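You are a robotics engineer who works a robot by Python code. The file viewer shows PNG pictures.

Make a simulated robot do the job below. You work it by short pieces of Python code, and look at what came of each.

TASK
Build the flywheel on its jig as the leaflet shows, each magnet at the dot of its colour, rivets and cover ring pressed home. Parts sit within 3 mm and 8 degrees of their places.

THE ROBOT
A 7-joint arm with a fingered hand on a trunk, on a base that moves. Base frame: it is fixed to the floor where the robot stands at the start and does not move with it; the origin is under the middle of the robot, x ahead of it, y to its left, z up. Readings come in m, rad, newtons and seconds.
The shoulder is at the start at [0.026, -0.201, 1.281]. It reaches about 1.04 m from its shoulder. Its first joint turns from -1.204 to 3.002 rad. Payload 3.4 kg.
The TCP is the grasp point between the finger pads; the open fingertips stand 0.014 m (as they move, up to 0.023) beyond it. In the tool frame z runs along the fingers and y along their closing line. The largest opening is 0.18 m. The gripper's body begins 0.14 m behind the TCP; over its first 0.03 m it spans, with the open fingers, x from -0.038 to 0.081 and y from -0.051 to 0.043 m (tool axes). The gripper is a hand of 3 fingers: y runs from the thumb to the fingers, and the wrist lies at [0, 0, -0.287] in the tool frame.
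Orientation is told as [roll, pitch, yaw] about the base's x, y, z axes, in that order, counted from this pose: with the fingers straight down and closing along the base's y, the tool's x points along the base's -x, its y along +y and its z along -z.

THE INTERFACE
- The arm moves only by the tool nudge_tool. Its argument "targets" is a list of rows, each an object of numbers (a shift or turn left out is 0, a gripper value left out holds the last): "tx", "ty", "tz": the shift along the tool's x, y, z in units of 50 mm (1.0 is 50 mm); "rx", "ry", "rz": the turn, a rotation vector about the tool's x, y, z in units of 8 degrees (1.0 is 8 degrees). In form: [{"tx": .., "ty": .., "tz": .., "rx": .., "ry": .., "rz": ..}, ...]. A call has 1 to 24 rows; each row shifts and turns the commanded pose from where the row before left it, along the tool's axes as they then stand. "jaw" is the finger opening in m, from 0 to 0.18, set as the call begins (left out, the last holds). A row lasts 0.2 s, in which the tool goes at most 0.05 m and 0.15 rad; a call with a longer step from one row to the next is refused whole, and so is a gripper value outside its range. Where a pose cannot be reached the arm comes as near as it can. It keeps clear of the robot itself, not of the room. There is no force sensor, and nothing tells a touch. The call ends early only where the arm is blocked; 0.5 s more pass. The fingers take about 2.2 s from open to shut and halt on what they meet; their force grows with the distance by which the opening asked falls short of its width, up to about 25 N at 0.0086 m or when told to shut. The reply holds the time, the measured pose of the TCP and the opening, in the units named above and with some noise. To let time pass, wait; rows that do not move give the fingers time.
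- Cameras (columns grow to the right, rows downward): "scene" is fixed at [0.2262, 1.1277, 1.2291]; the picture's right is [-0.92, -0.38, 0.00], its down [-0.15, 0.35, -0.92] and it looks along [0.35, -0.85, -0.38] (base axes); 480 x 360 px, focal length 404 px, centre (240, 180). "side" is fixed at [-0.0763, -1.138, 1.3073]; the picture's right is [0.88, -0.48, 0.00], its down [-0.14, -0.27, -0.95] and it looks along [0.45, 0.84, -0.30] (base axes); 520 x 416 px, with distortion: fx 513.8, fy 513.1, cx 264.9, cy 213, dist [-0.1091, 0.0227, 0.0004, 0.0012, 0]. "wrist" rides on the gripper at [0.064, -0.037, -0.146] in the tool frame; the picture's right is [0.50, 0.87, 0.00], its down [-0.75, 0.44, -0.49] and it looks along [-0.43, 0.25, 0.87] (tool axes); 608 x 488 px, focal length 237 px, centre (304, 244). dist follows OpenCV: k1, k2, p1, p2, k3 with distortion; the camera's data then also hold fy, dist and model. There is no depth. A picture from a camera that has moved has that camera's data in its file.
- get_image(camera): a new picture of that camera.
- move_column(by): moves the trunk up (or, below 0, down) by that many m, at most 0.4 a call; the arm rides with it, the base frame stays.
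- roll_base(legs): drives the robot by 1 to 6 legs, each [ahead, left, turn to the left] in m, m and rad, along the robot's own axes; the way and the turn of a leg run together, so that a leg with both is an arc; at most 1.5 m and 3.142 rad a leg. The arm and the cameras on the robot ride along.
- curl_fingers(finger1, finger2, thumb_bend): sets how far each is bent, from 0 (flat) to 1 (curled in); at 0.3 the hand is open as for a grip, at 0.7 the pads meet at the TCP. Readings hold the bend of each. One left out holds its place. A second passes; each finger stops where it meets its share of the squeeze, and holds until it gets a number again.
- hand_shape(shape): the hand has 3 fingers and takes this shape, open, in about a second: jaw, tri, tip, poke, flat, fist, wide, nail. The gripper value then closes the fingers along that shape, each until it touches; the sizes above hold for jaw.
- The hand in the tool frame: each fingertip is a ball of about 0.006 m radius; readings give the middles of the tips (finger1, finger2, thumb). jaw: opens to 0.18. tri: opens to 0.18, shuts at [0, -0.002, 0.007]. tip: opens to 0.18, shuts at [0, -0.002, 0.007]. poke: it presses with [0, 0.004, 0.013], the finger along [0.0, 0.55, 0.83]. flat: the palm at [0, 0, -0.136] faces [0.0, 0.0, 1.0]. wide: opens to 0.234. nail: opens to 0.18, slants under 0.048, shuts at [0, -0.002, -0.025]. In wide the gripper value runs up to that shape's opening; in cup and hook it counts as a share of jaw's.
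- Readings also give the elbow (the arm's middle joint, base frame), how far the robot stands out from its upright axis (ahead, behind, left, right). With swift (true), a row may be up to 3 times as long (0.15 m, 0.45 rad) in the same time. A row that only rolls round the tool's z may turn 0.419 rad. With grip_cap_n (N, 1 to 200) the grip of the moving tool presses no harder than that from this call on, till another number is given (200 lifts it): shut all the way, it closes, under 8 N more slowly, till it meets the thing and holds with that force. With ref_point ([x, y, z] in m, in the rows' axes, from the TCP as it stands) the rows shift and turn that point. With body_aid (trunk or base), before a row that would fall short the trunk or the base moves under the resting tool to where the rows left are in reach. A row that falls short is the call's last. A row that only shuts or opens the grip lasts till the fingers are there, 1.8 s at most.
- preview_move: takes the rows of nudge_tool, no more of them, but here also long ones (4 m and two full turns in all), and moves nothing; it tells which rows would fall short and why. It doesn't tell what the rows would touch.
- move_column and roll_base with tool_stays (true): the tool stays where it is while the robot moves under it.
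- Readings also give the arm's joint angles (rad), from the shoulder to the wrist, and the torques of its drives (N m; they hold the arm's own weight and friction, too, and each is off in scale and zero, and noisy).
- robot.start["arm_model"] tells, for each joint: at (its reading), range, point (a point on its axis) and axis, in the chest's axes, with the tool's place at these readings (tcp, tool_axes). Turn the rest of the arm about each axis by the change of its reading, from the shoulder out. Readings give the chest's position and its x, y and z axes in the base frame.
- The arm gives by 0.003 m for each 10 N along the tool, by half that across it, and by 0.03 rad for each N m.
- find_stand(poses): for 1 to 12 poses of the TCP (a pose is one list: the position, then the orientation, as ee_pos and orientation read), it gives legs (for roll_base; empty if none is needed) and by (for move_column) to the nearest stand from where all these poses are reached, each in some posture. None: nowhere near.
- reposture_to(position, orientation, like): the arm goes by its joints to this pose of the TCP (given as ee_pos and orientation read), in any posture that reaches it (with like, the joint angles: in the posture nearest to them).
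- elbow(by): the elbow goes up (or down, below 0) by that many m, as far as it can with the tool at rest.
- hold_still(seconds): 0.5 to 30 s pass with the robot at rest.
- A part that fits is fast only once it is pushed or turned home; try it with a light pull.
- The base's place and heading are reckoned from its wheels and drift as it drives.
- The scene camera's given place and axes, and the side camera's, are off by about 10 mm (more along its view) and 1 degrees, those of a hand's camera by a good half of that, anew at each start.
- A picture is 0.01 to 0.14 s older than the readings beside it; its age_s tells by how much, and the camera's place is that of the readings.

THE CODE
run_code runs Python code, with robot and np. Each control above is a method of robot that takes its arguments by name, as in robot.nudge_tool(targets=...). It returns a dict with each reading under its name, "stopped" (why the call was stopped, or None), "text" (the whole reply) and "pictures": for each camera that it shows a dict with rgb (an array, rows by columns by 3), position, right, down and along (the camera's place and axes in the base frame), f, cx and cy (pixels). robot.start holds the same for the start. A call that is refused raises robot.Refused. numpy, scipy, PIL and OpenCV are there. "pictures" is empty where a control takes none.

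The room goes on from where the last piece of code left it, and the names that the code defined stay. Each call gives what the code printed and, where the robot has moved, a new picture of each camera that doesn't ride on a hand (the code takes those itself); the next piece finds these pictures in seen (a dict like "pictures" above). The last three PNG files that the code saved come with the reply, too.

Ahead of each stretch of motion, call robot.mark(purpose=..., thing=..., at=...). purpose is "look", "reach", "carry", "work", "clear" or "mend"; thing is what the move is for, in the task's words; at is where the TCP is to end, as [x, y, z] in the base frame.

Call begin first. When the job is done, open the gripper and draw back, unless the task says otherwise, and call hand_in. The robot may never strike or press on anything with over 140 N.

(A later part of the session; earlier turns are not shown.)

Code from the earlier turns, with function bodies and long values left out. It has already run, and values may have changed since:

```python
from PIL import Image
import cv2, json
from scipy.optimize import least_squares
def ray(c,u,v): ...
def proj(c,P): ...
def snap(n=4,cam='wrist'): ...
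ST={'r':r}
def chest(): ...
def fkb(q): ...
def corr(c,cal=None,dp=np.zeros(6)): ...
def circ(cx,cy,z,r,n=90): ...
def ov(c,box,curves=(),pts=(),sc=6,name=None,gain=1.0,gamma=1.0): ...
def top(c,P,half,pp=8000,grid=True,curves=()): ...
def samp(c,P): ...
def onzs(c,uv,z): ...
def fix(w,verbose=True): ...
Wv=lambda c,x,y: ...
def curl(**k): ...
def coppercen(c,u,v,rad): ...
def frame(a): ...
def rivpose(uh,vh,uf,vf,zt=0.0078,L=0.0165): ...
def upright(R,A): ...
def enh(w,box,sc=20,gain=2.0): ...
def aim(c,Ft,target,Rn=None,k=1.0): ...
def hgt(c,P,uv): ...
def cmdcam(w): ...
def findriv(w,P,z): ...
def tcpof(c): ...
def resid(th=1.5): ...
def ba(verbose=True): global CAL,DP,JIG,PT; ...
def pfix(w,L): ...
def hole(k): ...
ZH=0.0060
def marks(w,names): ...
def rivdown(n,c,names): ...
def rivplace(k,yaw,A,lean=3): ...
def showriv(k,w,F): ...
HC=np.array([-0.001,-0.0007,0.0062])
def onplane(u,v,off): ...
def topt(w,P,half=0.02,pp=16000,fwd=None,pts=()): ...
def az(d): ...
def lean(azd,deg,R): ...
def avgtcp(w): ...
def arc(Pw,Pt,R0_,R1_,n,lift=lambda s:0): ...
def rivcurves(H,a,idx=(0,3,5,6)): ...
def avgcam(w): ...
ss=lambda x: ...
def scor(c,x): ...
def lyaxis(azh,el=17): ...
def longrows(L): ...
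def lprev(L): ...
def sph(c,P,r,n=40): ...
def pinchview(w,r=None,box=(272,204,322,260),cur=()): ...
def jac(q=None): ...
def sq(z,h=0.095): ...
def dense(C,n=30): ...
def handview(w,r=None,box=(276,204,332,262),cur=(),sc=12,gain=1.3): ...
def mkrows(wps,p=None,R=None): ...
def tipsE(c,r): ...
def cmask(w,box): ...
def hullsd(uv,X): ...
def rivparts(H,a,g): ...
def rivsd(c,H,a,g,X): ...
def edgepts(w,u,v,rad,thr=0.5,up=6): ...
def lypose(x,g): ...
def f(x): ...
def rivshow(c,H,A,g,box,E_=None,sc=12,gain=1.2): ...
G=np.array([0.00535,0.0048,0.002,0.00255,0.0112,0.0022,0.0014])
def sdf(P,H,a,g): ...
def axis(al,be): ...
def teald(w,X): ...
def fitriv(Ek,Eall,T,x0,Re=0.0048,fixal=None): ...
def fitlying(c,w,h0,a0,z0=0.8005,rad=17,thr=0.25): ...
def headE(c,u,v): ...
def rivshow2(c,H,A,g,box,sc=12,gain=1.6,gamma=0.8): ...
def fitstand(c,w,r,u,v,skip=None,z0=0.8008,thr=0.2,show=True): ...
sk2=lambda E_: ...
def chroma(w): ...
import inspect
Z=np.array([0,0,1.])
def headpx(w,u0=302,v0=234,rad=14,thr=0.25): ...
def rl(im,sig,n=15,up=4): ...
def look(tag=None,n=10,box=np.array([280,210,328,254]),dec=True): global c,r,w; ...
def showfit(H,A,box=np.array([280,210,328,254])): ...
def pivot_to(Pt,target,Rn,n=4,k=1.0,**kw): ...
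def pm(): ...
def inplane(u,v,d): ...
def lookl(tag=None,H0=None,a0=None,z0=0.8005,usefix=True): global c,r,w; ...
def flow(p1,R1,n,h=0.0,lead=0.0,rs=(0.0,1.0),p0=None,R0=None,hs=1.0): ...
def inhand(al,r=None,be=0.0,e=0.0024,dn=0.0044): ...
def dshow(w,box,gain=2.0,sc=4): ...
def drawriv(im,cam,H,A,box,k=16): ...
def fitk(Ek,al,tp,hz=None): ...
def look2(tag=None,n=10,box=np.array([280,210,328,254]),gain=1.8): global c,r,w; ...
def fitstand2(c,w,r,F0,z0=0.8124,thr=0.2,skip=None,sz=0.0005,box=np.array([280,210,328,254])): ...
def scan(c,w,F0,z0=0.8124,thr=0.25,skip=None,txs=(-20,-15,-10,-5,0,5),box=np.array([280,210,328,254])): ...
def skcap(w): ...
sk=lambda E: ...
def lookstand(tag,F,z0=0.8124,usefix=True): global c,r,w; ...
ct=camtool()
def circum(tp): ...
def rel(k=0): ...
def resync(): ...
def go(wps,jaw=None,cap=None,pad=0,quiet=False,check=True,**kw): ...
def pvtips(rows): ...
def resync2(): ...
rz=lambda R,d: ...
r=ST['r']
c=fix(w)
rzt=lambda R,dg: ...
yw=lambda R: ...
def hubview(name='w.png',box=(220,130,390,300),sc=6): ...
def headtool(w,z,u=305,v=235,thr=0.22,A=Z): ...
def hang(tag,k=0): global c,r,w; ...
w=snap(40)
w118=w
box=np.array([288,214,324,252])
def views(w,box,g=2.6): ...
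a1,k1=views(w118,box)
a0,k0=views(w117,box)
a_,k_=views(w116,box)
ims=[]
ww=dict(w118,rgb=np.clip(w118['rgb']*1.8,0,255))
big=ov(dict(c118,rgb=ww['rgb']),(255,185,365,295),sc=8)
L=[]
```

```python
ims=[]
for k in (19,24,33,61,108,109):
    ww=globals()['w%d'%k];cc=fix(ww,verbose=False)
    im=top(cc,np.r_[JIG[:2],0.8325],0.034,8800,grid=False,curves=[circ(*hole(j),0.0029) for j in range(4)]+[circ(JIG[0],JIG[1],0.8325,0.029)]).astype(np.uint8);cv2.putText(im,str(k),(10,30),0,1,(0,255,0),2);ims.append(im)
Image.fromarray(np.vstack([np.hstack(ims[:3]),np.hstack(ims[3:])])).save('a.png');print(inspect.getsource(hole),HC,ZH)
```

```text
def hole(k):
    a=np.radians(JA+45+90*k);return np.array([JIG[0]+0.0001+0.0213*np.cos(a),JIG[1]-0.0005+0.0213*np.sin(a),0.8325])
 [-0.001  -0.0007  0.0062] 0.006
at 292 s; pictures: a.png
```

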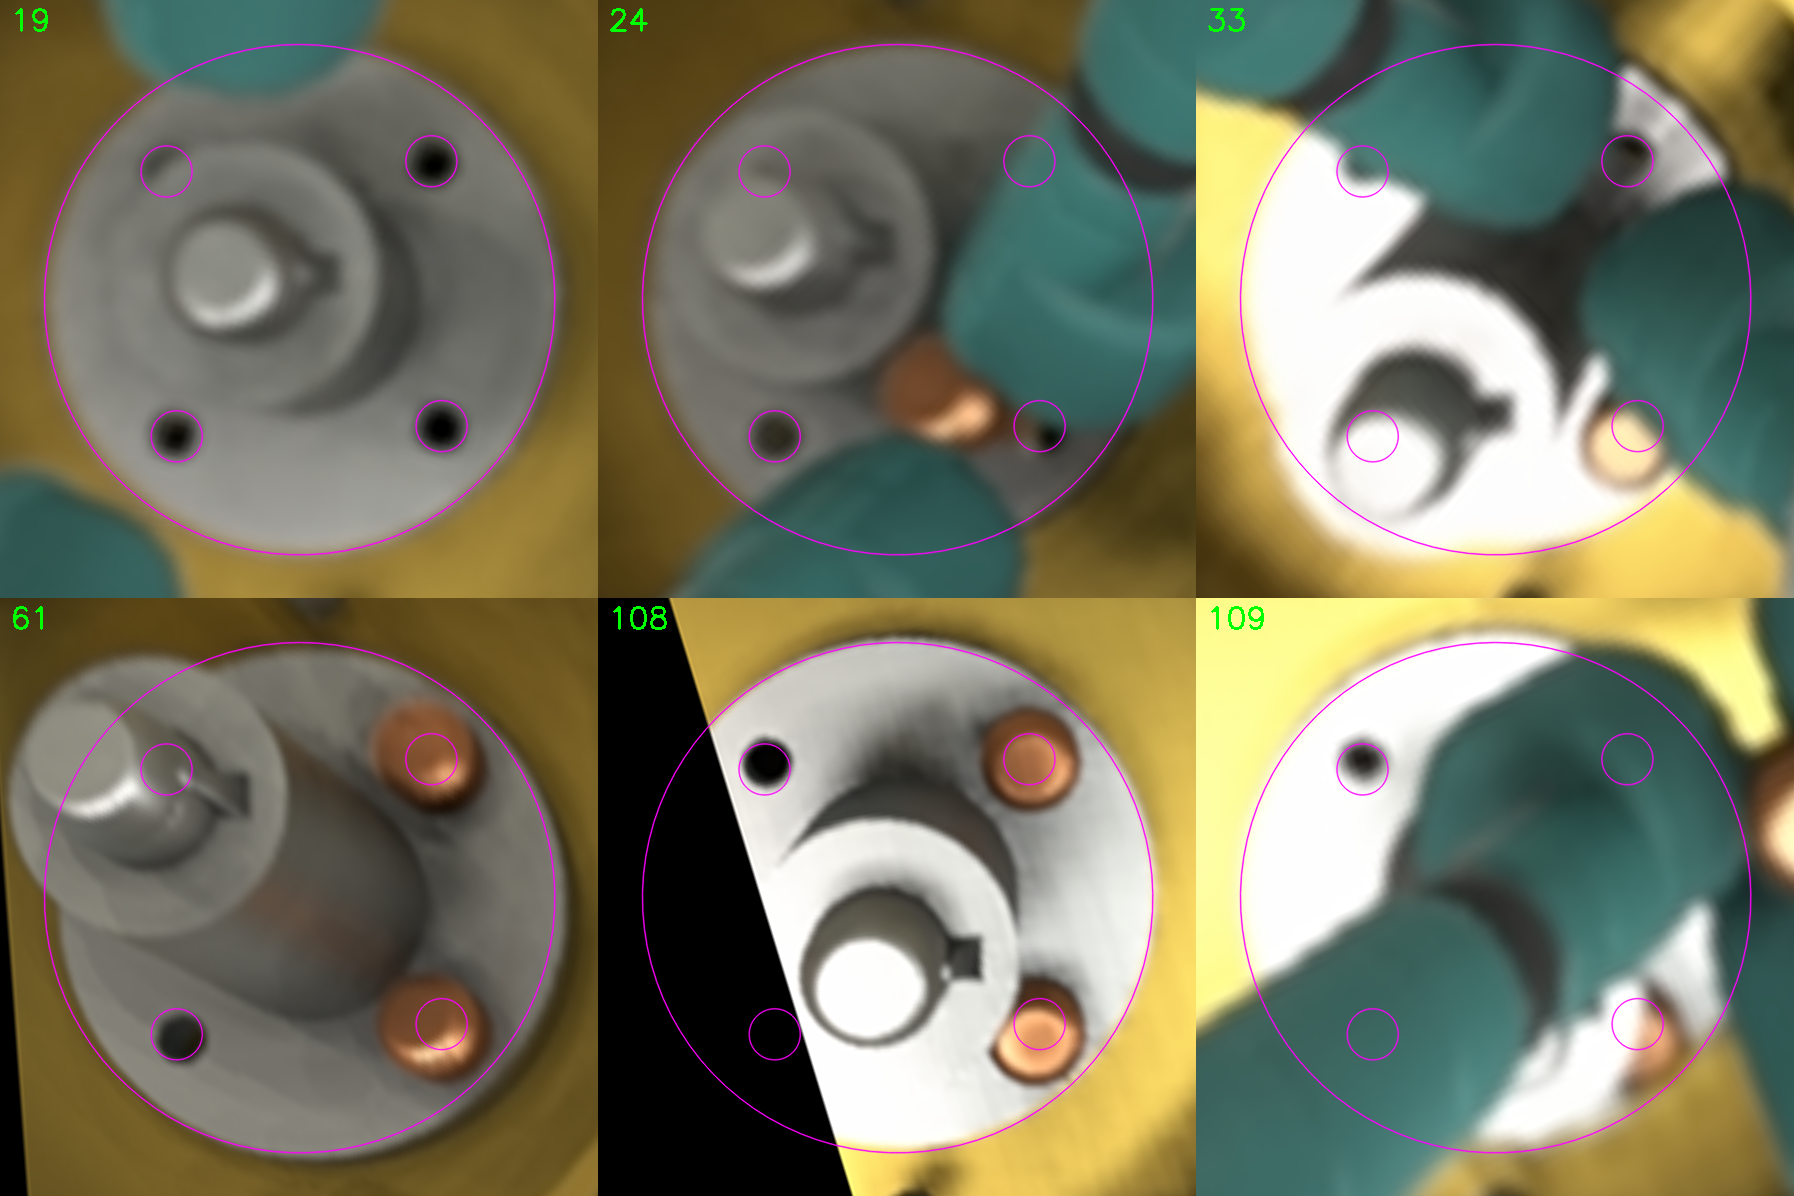

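```python
_hole=hole
def hole(k): return _hole(k)-Z*0.0015
robot.mark(purpose='mend',thing='rivet',at=(ST['p']-Z*0.0013).tolist())
curl(thumb_bend=0.709)
go([(ST['p']-Z*0.0013,None,0.0007)])
def hv(tag,k=0,g=1.3):
    global w,c,r
    w=snap(16);r=ST['r'];c=fix(w,verbose=False);globals()['w%s'%tag]=w;globals()['c%s'%tag]=c;globals()['r%s'%tag]=r
    tp=np.array(r['fingertips']);ht=c['Rt'].T@(hole(k)-c['tcp']);bt=c['Rt'].T@(np.r_[JIG[:2]+[0.0001,-0.0005],0.831]-c['tcp'])
    print('tips',(tp*1000).round(1).tolist(),'circum',(circum(tp)*1000).round(1),'hole in tool',(ht*1000).round(1),'ball R',(np.linalg.norm(tp[:,:2]-bt[:2],axis=1)*1000).round(1),'ball h',((ht[2]-tp[:,2])*1000).round(1),'tq',r['joint torques'])
    box=np.array([282,210,330,254]);d=dshow(w,box,g);im=d.copy()
    cv2.polylines(im,[((proj(c,circ(*hole(k),0.0029))-box[:2])*16).astype(np.int32)],True,(255,255,0),1,cv2.LINE_AA)
    im=drawriv(im,c,hole(k)+Z*0.0136,-Z,box)
    for t in tp: cv2.polylines(im,[((proj(ct,sph(ct,t,0.006))-box[:2])*16).astype(np.int32)],True,(0,255,0),1,cv2.LINE_AA)
    Image.fromarray(np.hstack([d,im])).save('a.png')
def zpx(u,v,z,box=(282,210)):
    o,d=ray(ct,u/16+box[0],v/16+box[1]);return ((o+d*(z/1000-o[2])/d[2])*1000).round(1)
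hv(119)
```

```text
t 293.1 pos [0.5733 0.1308 0.8472] err mm [0.9 1.3 0.3] rot err deg [-0.   -0.    0.02] w 0.0001 q [-0.84  2.37 -0.45  2.32  0.35 -0.28 -1.34] stopped None
tips [[0.0086, 0.0048, 0.0065], [-0.0136, 0.0073, 0.0076], [-0.0001, -0.006, 0.0067]] [0.68, 0.66, 0.7]
t 293.9 pos [0.5725 0.1293 0.8465] err mm [ 0.1 -0.2  0.9] rot err deg [-0.   -0.    0.02] w 0.0001 q [-0.84  2.37 -0.45  2.32  0.35 -0.28 -1.34] stopped None
tips [[8.6, 4.8, 6.5], [-13.6, 7.3, 7.6], [-0.1, -6.0, 6.7]] circum [-2.6  4.9 11.2] hole in tool [-0.9  3.5 14.3] ball R [22.1 21.6 30.8] ball h [7.8 6.7 7.6] tq [11.94, 8.72, 2.62, 2.51, -0.23, -0.07, -0.02]
at 294 s; pictures: scene, side, a.png
```

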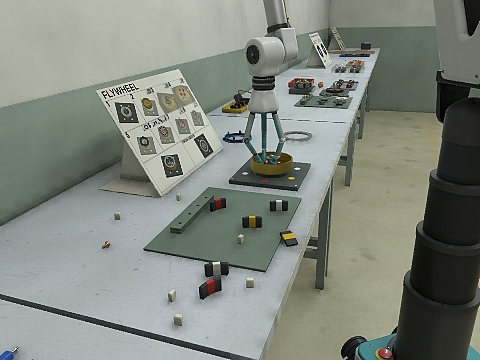

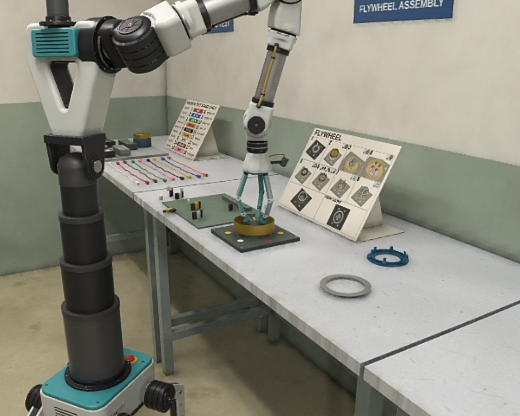

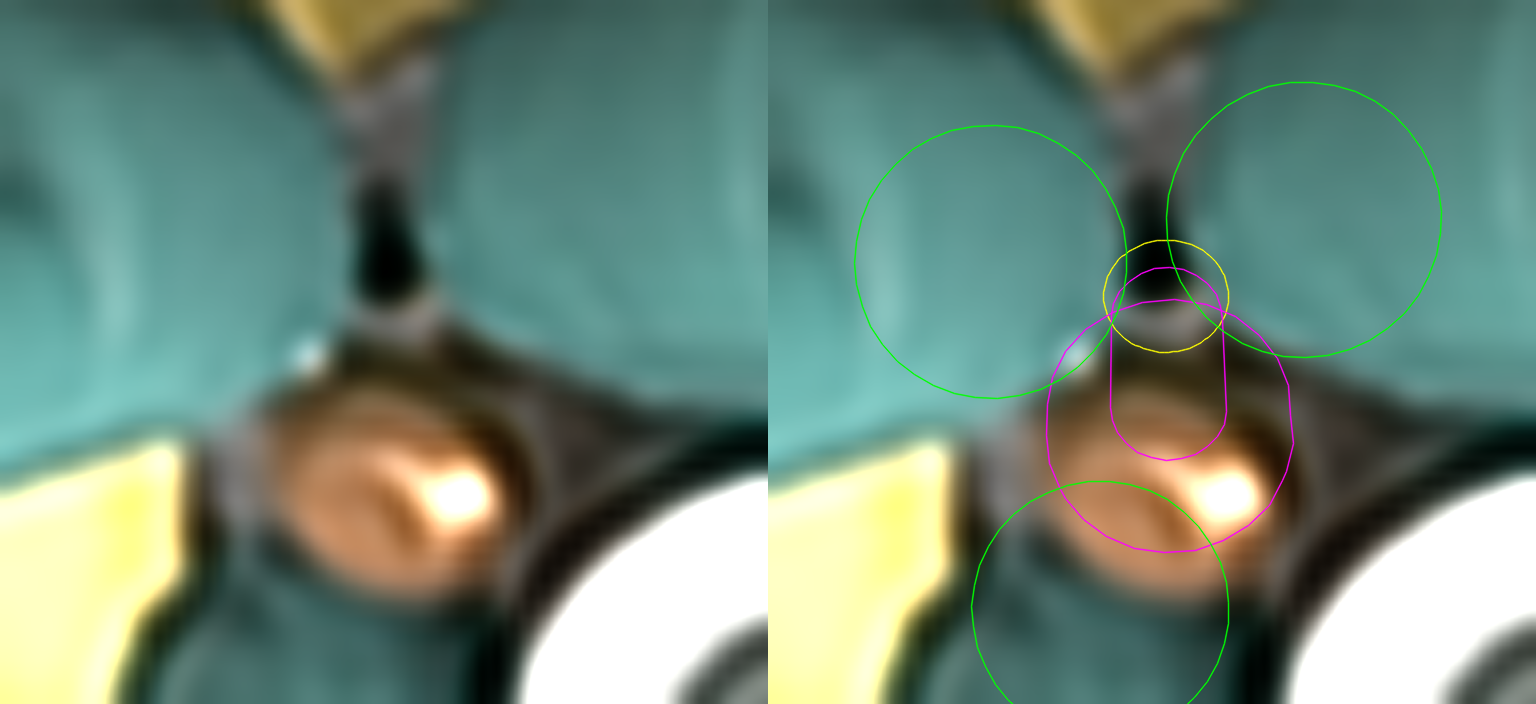

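```python
go([(ST['p']+ST['R']@np.array([-0.0005,0.0017,0]),None,0.0006)])
hv(120)
Image.open('a.png').save('b.png')
curl(finger1=0.699,finger2=0.686)
hv(121)
```

```text
t 295.0 pos [0.5704 0.1296 0.8448] err mm [-0.4  1.  -0.8] rot err deg [-0.   -0.    0.02] w 0.0001 q [-0.84  2.36 -0.45  2.32  0.35 -0.28 -1.34] stopped None
tips [[8.6, 4.8, 6.5], [-14.4, 8.4, 6.8], [-0.1, -6.0, 6.7]] circum [-3.1  5.3 11.7] hole in tool [ 0.   1.9 14.2] ball R [20.3 20.7 29.2] ball h [7.7 7.4 7.5] tq [12.06, 8.61, 2.19, 2.81, -0.22, 0.1, -0.06]
t 295.9 pos [0.5703 0.1296 0.8448] err mm [-0.5  1.  -0.8] rot err deg [-0.   -0.    0.02] w 0.0 q [-0.84  2.36 -0.45  2.32  0.35 -0.28 -1.34] stopped None
tips [[0.0078, 0.0036, 0.007], [-0.0103, 0.0053, 0.0077], [-0.0001, -0.006, 0.0067]] [0.69, 0.68, 0.7]
tips [[7.8, 3.6, 7.0], [-10.3, 5.3, 7.7], [-0.1, -6.0, 6.7]] circum [-1.4  3.1  9.2] hole in tool [ 0.2  1.9 14.2] ball R [21.1 20.7 29.2] ball h [7.2 6.5 7.5] tq [11.78, 9.23, 2.1, 2.83, -0.31, 0.04, -0.05]
at 296 s; pictures: scene, side, b.png, a.png
```

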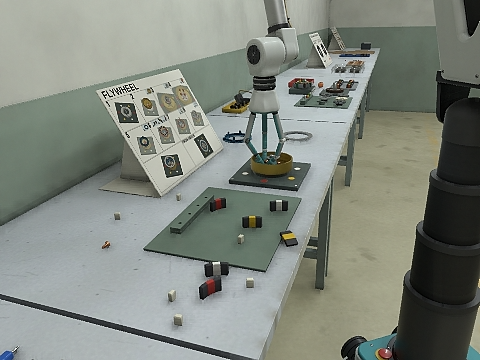

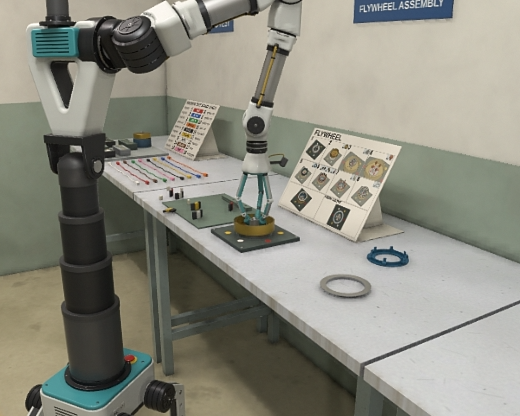

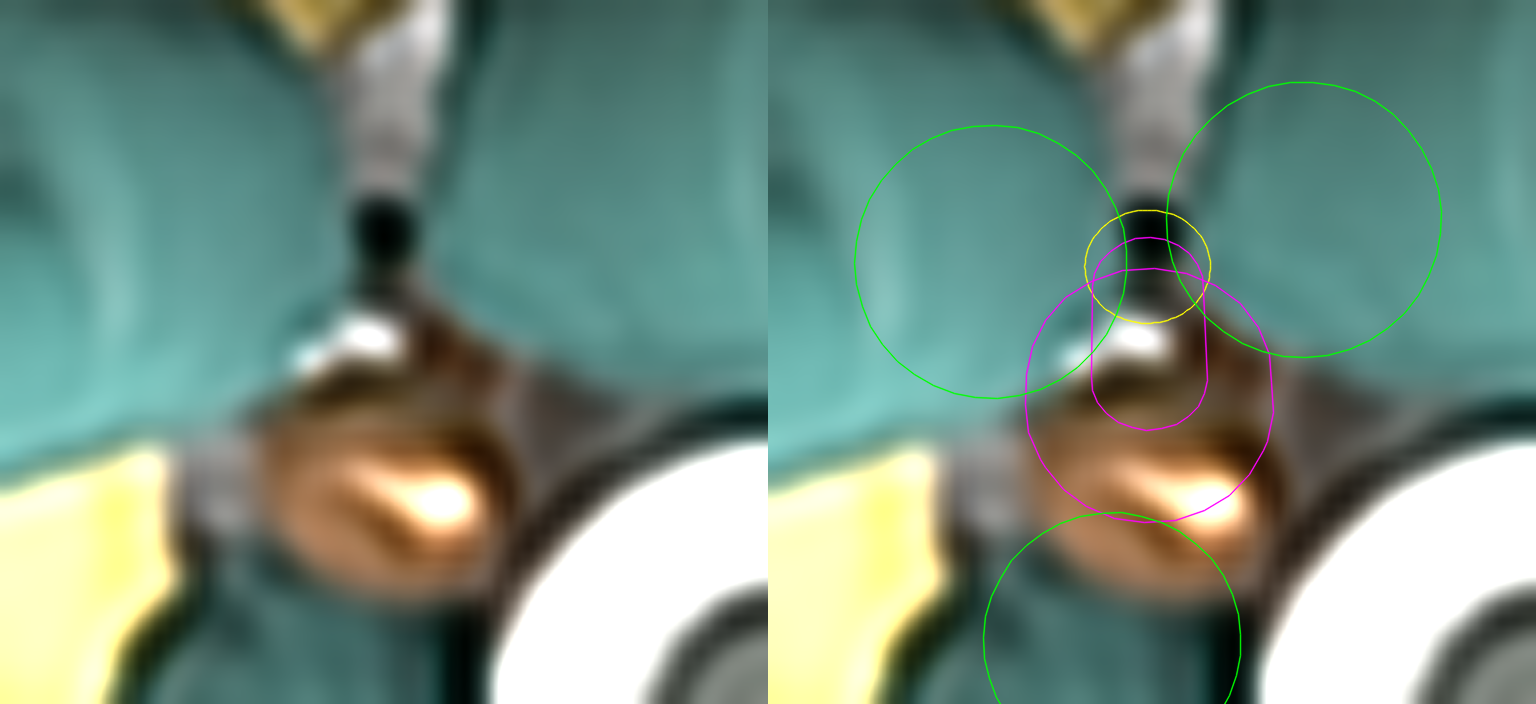

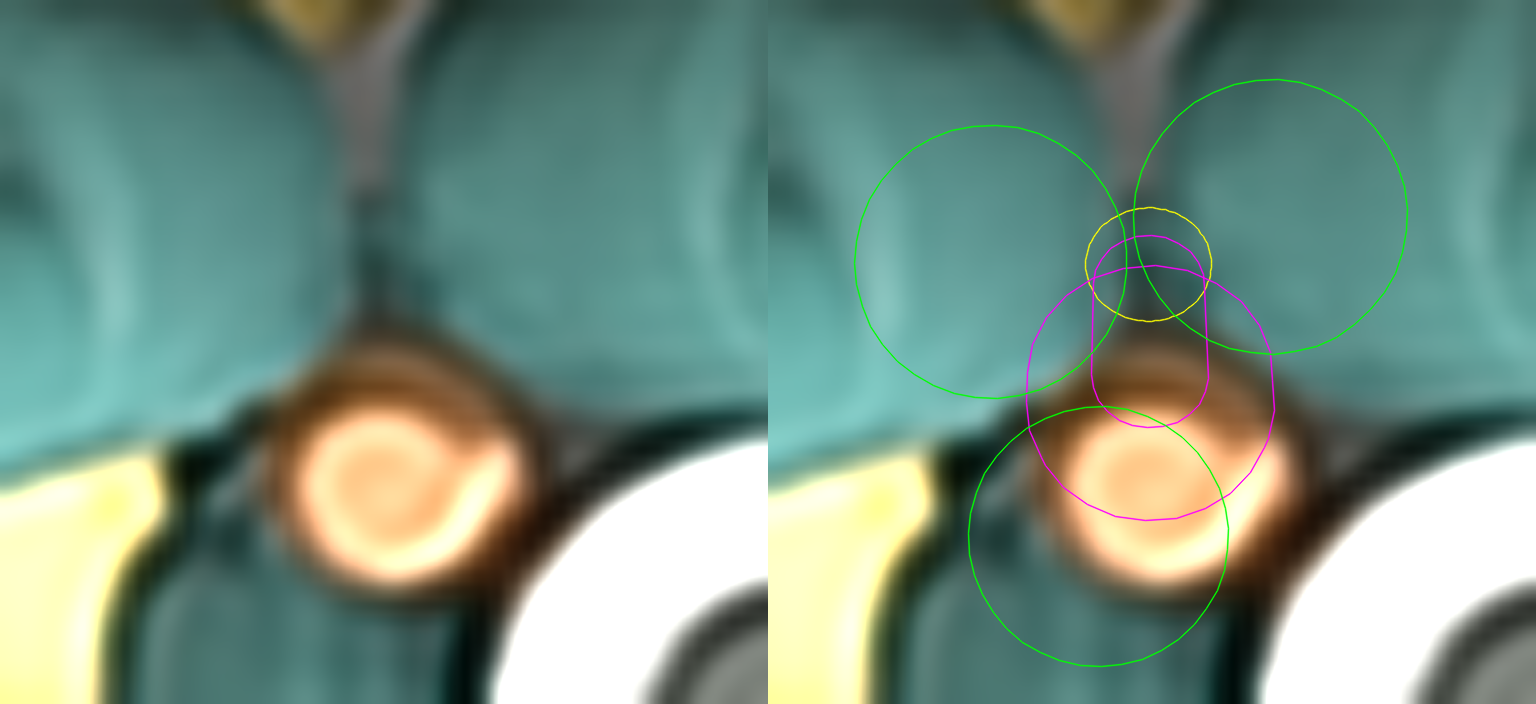

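```python
print(zpx(402,462,0.2),zpx(455,335,13.5))
p0=ST['p'].copy();dv=ST['R']@np.array([0.0012,-0.0042,0])
go([(p0+Z*0.002,None,0.001),(p0+Z*0.002+dv,None,0.0011)])
hv(122)
```

```text
[-1.7  4.   0.2] [-0.9  6.5 13.5]
t 297.6 pos [0.5741 0.1305 0.8487] err mm [-0.5 -0.3  1.1] rot err deg [-0.   -0.    0.02] w 0.0 q [-0.84  2.38 -0.45  2.32  0.35 -0.27 -1.34] stopped None
tips [[7.8, 3.6, 7.0], [-10.3, 5.3, 7.7], [0.0, -6.5, 7.1]] circum [-1.4  2.7  9.3] hole in tool [-0.6  5.3 16.8] ball R [24.5 23.4 33.1] ball h [9.8 9.1 9.7] tq [11.81, 9.45, 2.39, 2.59, -0.2, 0.04, -0.02]
at 298 s; pictures: scene, side, a.png
```

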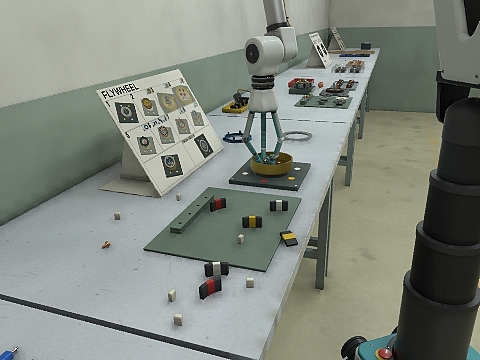

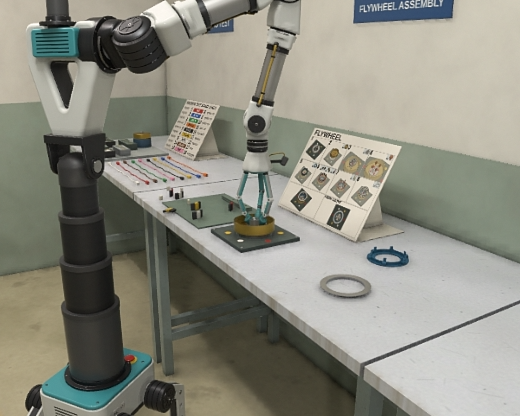

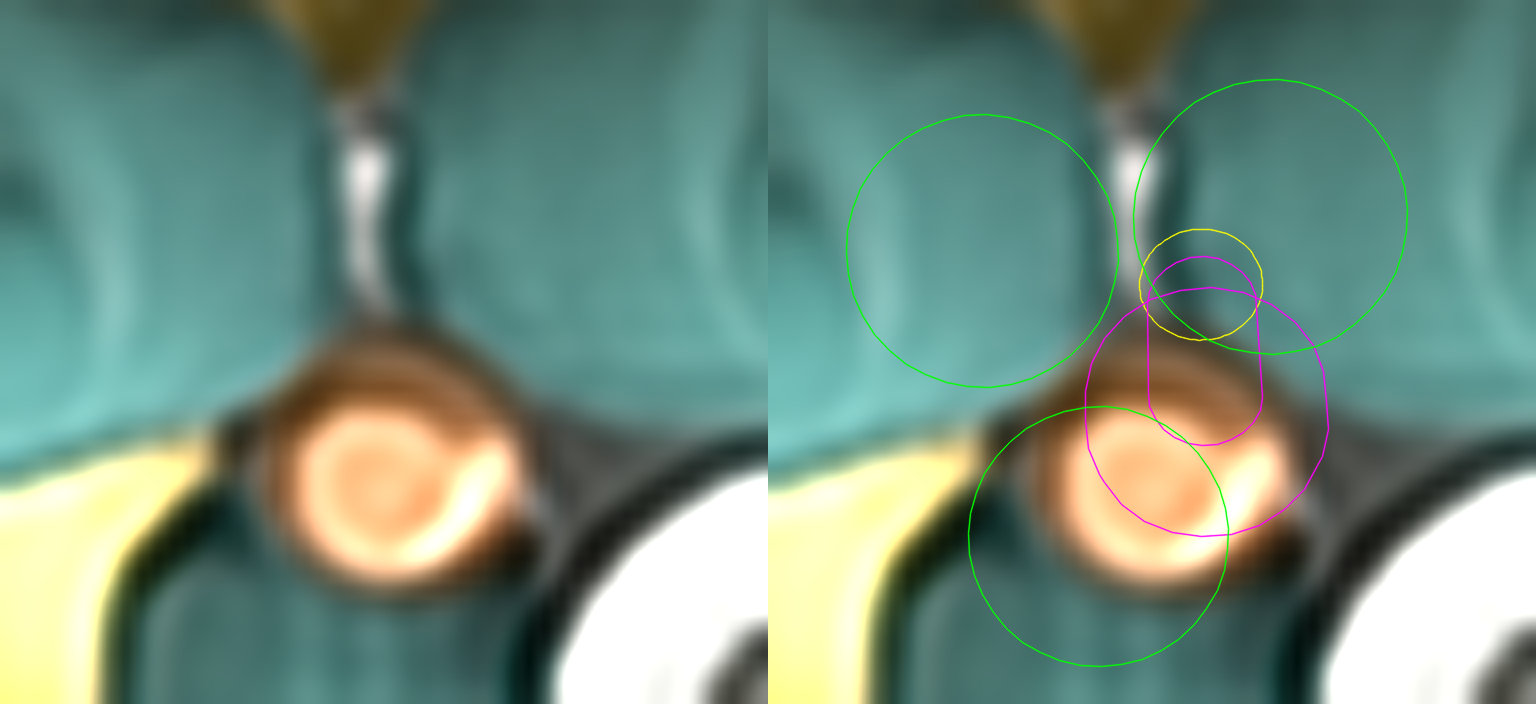

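```python
robot.mark(purpose='work',thing='rivet',at=(ST['p']-Z*0.003).tolist())
go([(ST['p']-Z*0.0032,None,0.0008)])
hv(123)
```

```text
t 298.8 pos [0.5747 0.1308 0.8461] err mm [ 0.1 -0.   1.7] rot err deg [-0.08  0.08  0.02] w 0.0 q [-0.85  2.37 -0.44  2.31  0.35 -0.27 -1.34] stopped None
tips [[7.8, 3.6, 7.0], [-10.3, 5.3, 7.7], [0.0, -6.5, 7.1]] circum [-1.4  2.7  9.3] hole in tool [-1.   5.6 13.9] ball R [24.8 23.5 33.4] ball h [6.9 6.2 6.8] tq [11.61, 9.05, 2.11, 2.5, -0.23, 0.21, -0.09]
at 299 s; pictures: scene, side, a.png
```

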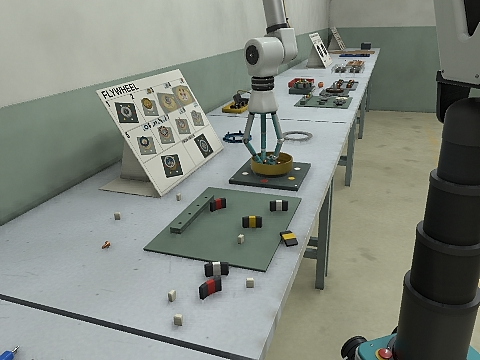

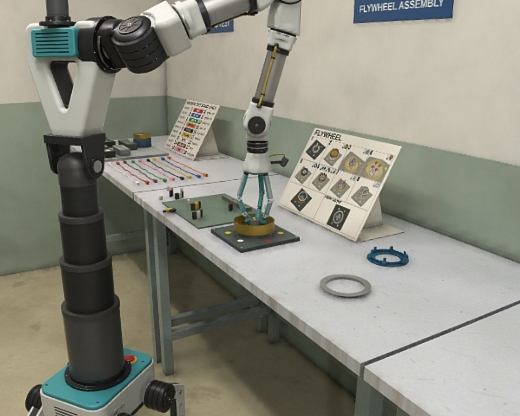

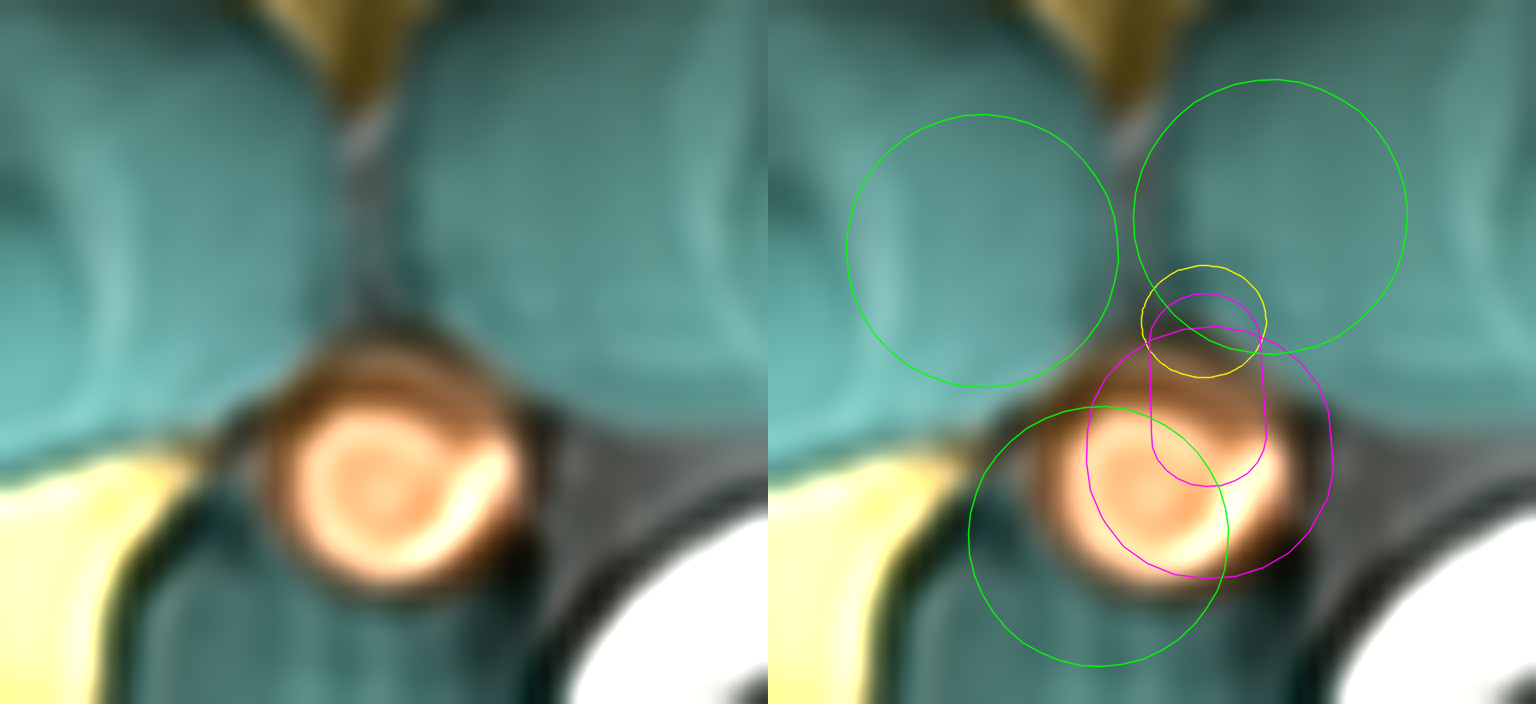

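```python
curl(finger1=0.677,finger2=0.669)
hv(124)
box=np.array([282,210,330,254]);d=dshow(w,box,1.3);Image.fromarray(drawriv(d,c,hole(0)+Z*0.0024,-Z,box)).save('b.png')
```

```text
t 299.8 pos [0.5749 0.131  0.8459] err mm [0.3 0.2 1.5] rot err deg [-0.   -0.    0.02] w 0.0008 q [-0.85  2.37 -0.44  2.31  0.35 -0.27 -1.34] stopped None
tips [[0.0104, 0.0064, 0.0067], [-0.0136, 0.0061, 0.0069], [0.0, -0.0065, 0.0071]] [0.68, 0.67, 0.7]
tips [[10.4, 6.4, 6.7], [-13.6, 6.1, 6.9], [0.0, -6.5, 7.1]] circum [-1.6  5.4 12. ] hole in tool [-0.9  5.8 13.7] ball R [23.6 24.5 33.6] ball h [7.  6.8 6.6] tq [11.98, 9.0, 1.63, 2.72, -0.16, 0.2, -0.05]
at 300 s; pictures: scene, side, a.png, b.png
```

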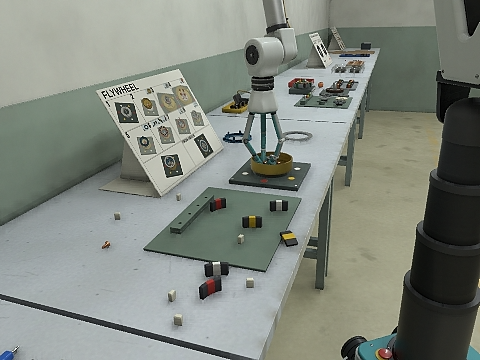

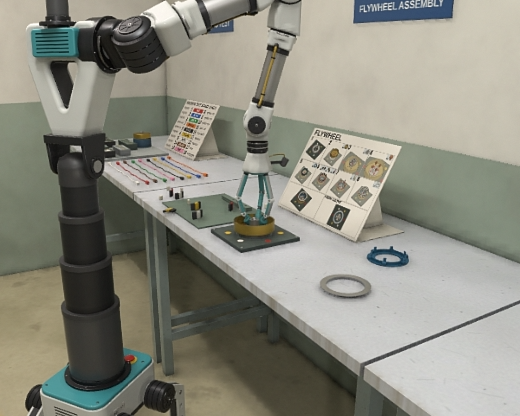

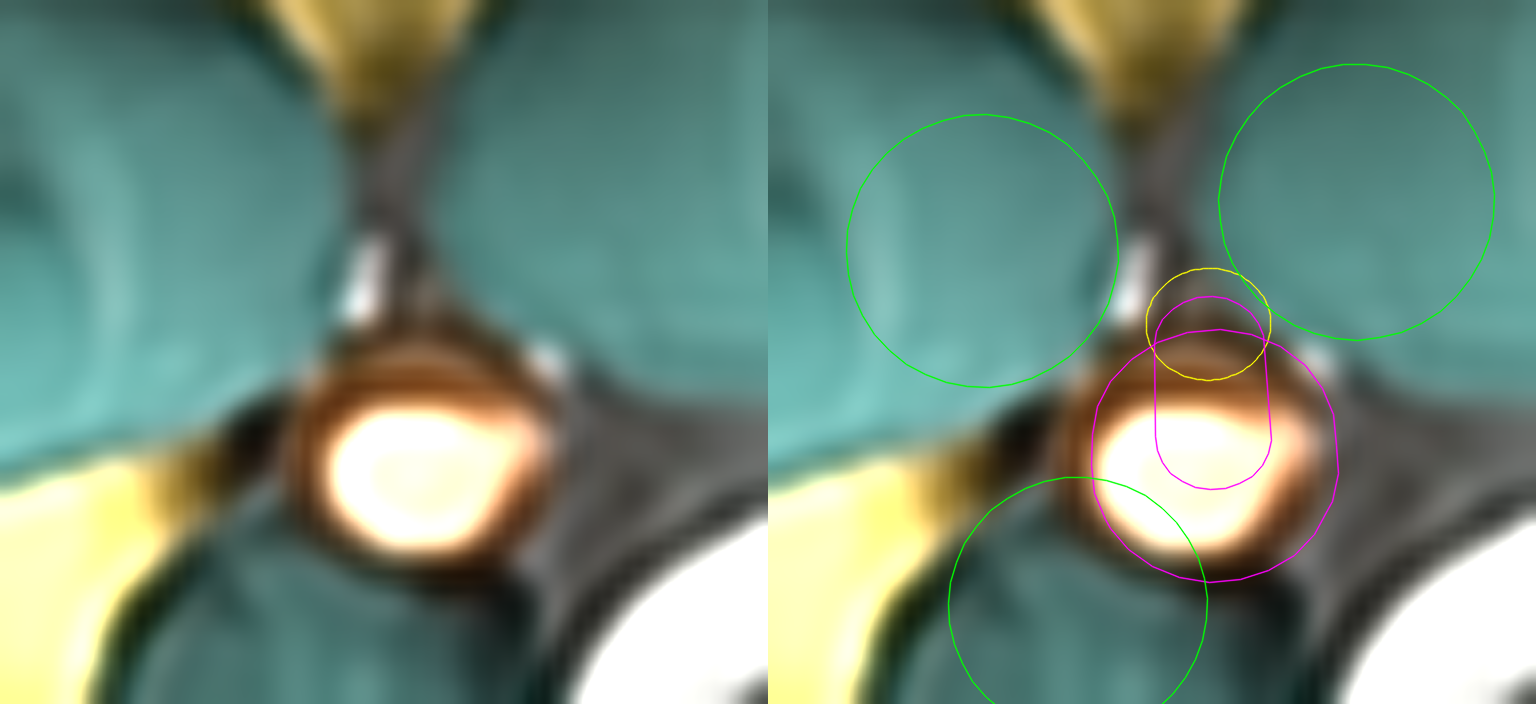

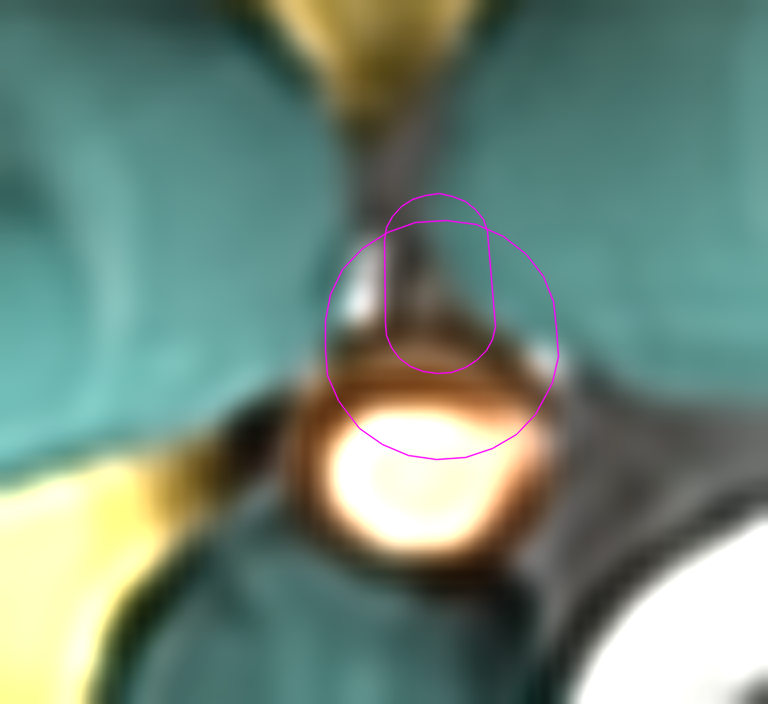

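```python
print(zpx(422,445,0.1))
go([(ST['p']+ST['R']@np.array([-0.001,0.0031,0]),None,0.0006)])
hv(125)
```

```text
[-0.5  4.3  0.1]
t 301.8 pos [0.5714 0.1292 0.8459] err mm [-0.3 -0.   1.5] rot err deg [-0.   -0.    0.02] w 0.0021 q [-0.85  2.36 -0.45  2.32  0.35 -0.28 -1.34] stopped None
tips [[10.9, 6.2, 7.0], [-13.6, 6.1, 6.9], [0.0, -6.5, 7.1]] circum [-1.3  5.7 12.3] hole in tool [-0.2  2.7 13.9] ball R [21.  22.3 30.5] ball h [6.9 7.  6.8] tq [10.25, 8.11, 1.81, 3.54, -0.24, 0.23, 0.04]
at 302 s; pictures: scene, side, a.png
```

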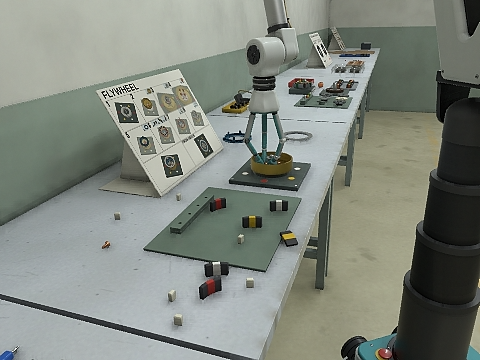

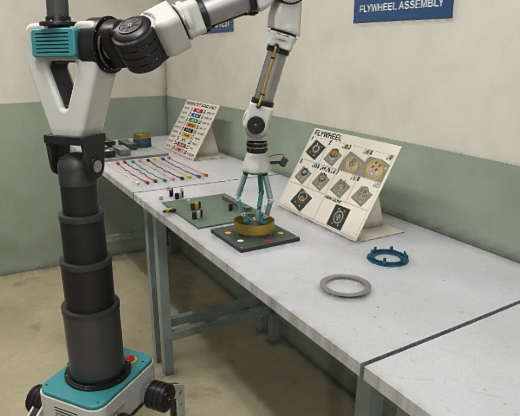

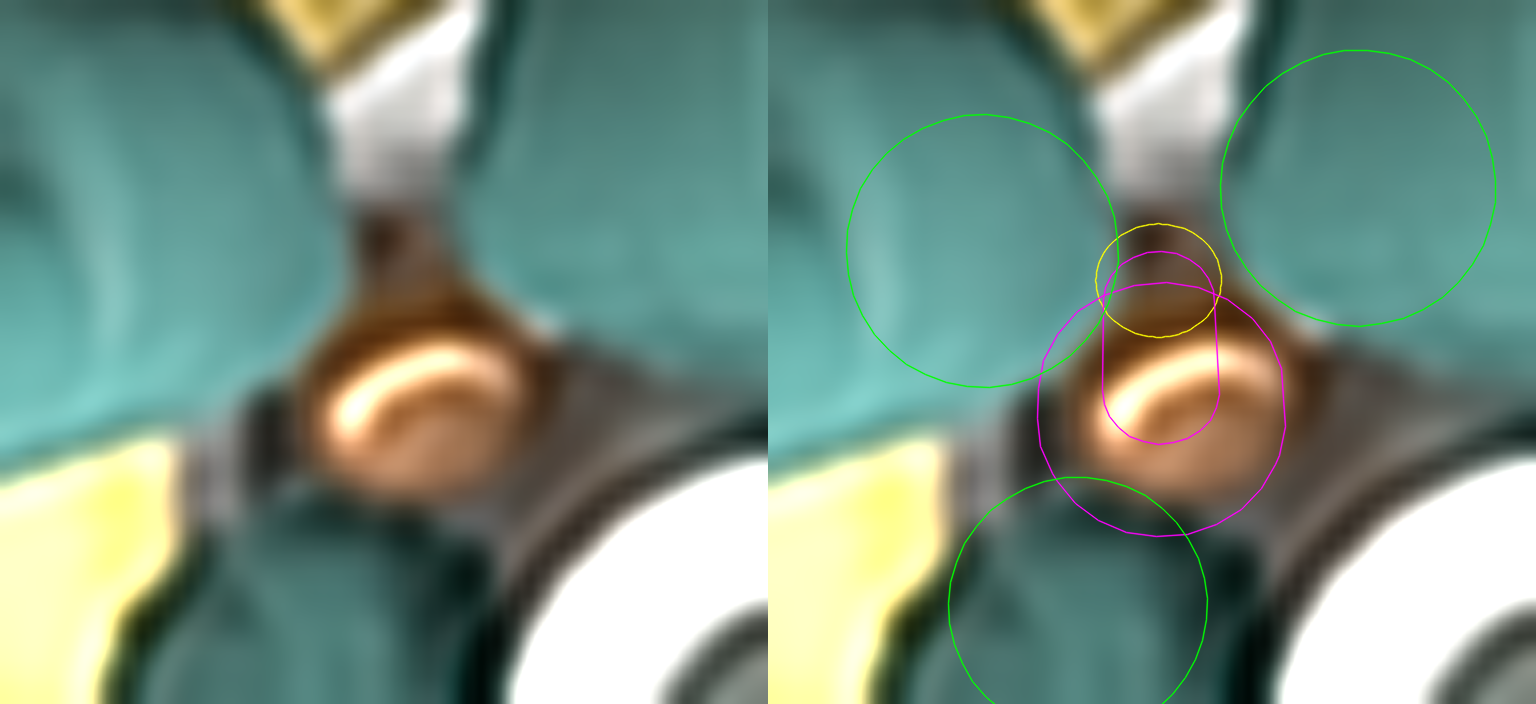

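```python
robot.mark(purpose='clear',thing='rivet',at=(ST['p']+ST['R']@np.array([0,-0.004,0])).tolist())
go([(ST['p']+ST['R']@np.array([0.0,-0.0042,0]),None,0.0014)])
hv(126)
box=np.array([282,210,330,254]);d=dshow(w,box,1.3);Image.fromarray(drawriv(d,c,hole(0)+Z*0.0024,-Z,box)).save('b.png')
```

```text
t 302.9 pos [0.5733 0.1322 0.846 ] err mm [-1.3 -0.1  1.6] rot err deg [-0.24 -0.01  0.02] w 0.0027 q [-0.85  2.38 -0.44  2.32  0.35 -0.28 -1.33] stopped None
tips [[10.9, 9.0, 7.1], [-12.1, 7.7, 7.0], [-0.7, -6.2, 7.2]] circum [-0.4  5.6 11.8] hole in tool [ 0.3  5.2 14. ] ball R [20.4 22.6 32.7] ball h [6.9 7.  6.8] tq [11.43, 8.62, 2.64, 2.31, -0.24, 0.2, -0.05]
at 303 s; pictures: scene, side, a.png, b.png
```

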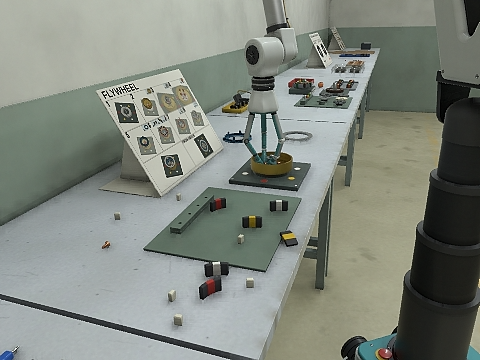

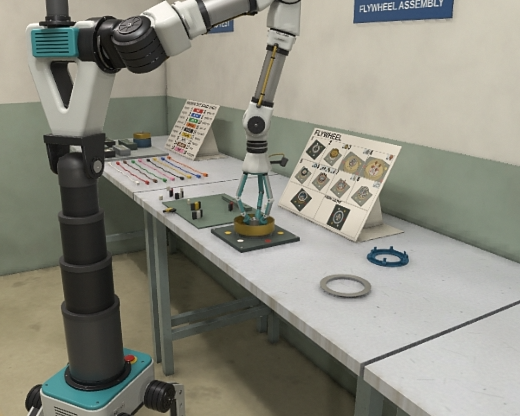

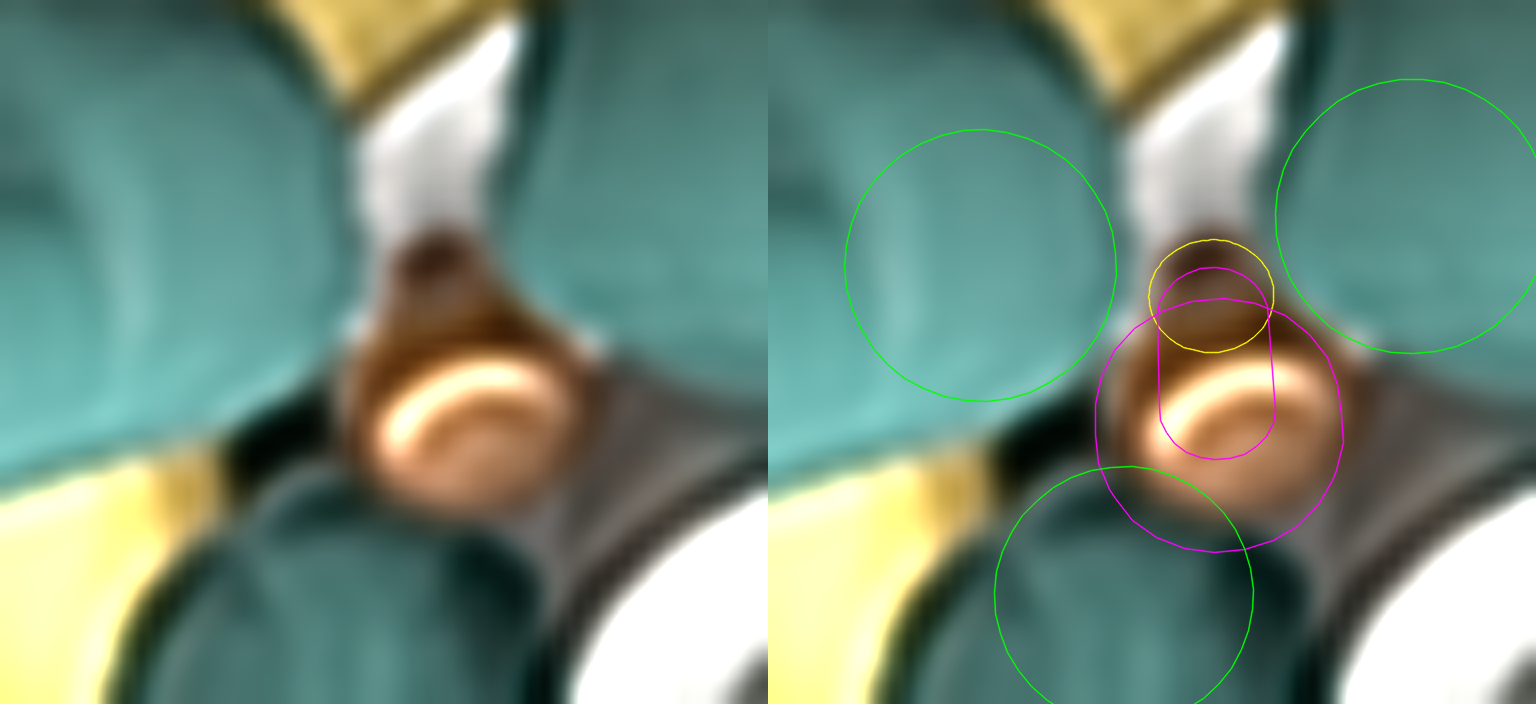

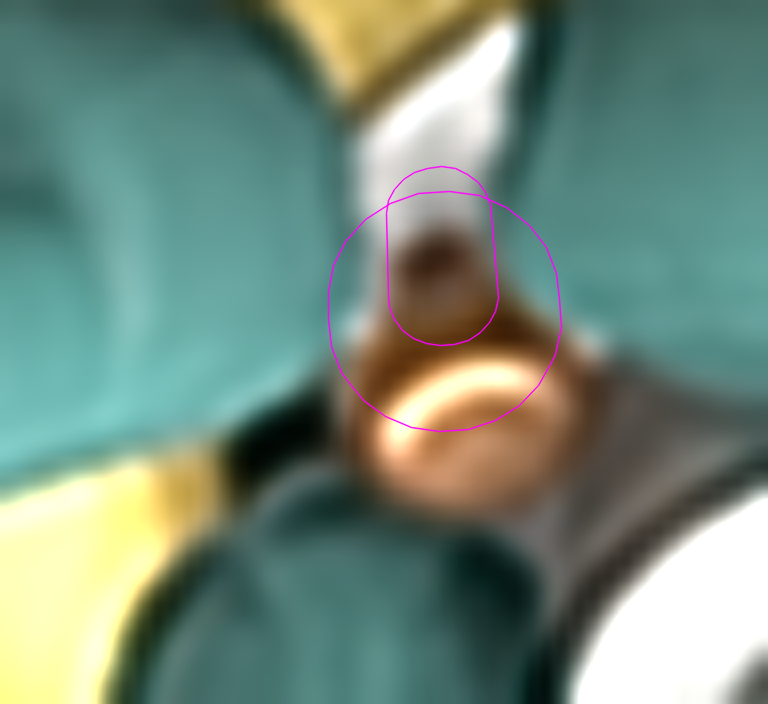

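```python
def headfit(cc,ww,k,thr=0.25):
    u,v=proj(cc,hole(k)+Z*0.003)[0];x0,y0=int(u-14),int(v-14);im=cv2.resize(ww['rgb'][y0:y0+28,x0:x0+28].astype(np.float32),None,fx=6,fy=6,interpolation=cv2.INTER_CUBIC)
    kk=(im[...,0]-im[...,1])/(im.sum(2)/3+25);m=(kk>thr).astype(np.uint8);cs,_=cv2.findContours(m,cv2.RETR_EXTERNAL,cv2.CHAIN_APPROX_NONE);Ep=(max(cs,key=len)[:,0][::4]+0.5)/6+[x0,y0]
    Gs=G*np.array([1,1,1,1,0.25,0.2,1])
    s=least_squares(lambda x:np.r_[(rivsd(cc,hole(k)+[x[0],x[1],x[2]+0.0024],-Z,Gs,Ep)-x[3])/0.3*np.sqrt(20/len(Ep)),x[:2]/0.0004,x[3]/0.5],[0,0,0,0],x_scale=[0.001]*3+[0.3],loss='soft_l1')
    return (s.x[:3]*1000).round(1),round(s.x[3],2),round(s.cost,1)
for k in (61,108,97,99,104):
    ww=globals()['w%d'%k];cc=fix(ww,verbose=False)
    for j in (2,3):
        try: print(k,j,headfit(cc,ww,j,0.2))
        except Exception as e: print(k,j,'-')
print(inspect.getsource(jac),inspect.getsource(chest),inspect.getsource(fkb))
```

```text
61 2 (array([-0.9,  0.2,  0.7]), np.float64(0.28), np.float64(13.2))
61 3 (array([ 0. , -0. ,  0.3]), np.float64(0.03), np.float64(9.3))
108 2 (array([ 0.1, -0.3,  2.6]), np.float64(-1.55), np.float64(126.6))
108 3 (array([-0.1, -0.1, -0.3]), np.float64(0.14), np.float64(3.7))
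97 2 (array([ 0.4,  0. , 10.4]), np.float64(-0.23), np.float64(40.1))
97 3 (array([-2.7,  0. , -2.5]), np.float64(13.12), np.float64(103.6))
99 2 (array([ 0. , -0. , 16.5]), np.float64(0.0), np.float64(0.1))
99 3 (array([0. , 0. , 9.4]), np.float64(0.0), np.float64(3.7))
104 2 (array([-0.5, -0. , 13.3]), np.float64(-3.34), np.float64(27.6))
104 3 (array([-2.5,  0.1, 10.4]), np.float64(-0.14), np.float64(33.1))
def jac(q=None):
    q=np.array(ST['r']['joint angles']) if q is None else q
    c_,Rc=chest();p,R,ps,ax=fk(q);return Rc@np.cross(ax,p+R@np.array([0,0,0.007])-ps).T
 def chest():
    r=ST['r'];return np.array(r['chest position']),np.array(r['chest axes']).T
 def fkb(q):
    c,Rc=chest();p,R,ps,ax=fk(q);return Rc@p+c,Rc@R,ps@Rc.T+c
at 303 s; pictures: none, as the robot has not moved
```

```python
curl(finger1=0.668,finger2=0.661)
Rh=ST['R'].copy();Pp=np.array([0,0,0.007])
pe=aim(c,Pp,hole(0)+az(47.2)*0.0008+Z*0.0235,Rh)
robot.mark(purpose='reach',thing='rivet',at=pe.tolist())
p0=ST['p'].copy();go([(p0+Z*0.004,None,0.002),(p0+Z*0.016,None,0.006)],quiet=True)
go([(pe,None,0.002)],jaw=0.0,cap=25,pad=2)
hv(127);print(ST['r']['fingertips'])
hubview('b.png');
```

```text
t 303.9 pos [0.5734 0.1325 0.8457] err mm [-1.2  0.2  1.3] rot err deg [-0.17  0.07  0.02] w 0.0036 q [-0.85  2.37 -0.44  2.31  0.35 -0.27 -1.33] stopped None
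tips [[0.0124, 0.0079, 0.0071], [-0.0129, 0.008, 0.0068], [-0.0007, -0.0062, 0.0072]] [0.67, 0.66, 0.7]
t 306.6 pos [0.5707 0.1281 0.8616] err mm [-1.1 -0.7  0.6] rot err deg [-0.12 -0.05  0.02] w 0.0 q [-0.79  2.39 -0.49  2.35  0.35 -0.26 -1.33] stopped None
tips [[4.8, 3.8, 6.8], [-3.9, 4.1, 6.5], [0.0, -1.2, 5.7]] circum [0.4 3.2 4.4] hole in tool [-0.4  1.7 29.2] ball R [19.8 19.2 24.2] ball h [22.4 22.7 23.5] tq [11.43, 9.58, 1.84, 2.33, -0.15, 0.12, -0.03]
[[0.0048, 0.0038, 0.0068], [-0.0039, 0.0041, 0.0065], [0.0, -0.0012, 0.0057]]
at 307 s; pictures: scene, side, a.png, b.png
```

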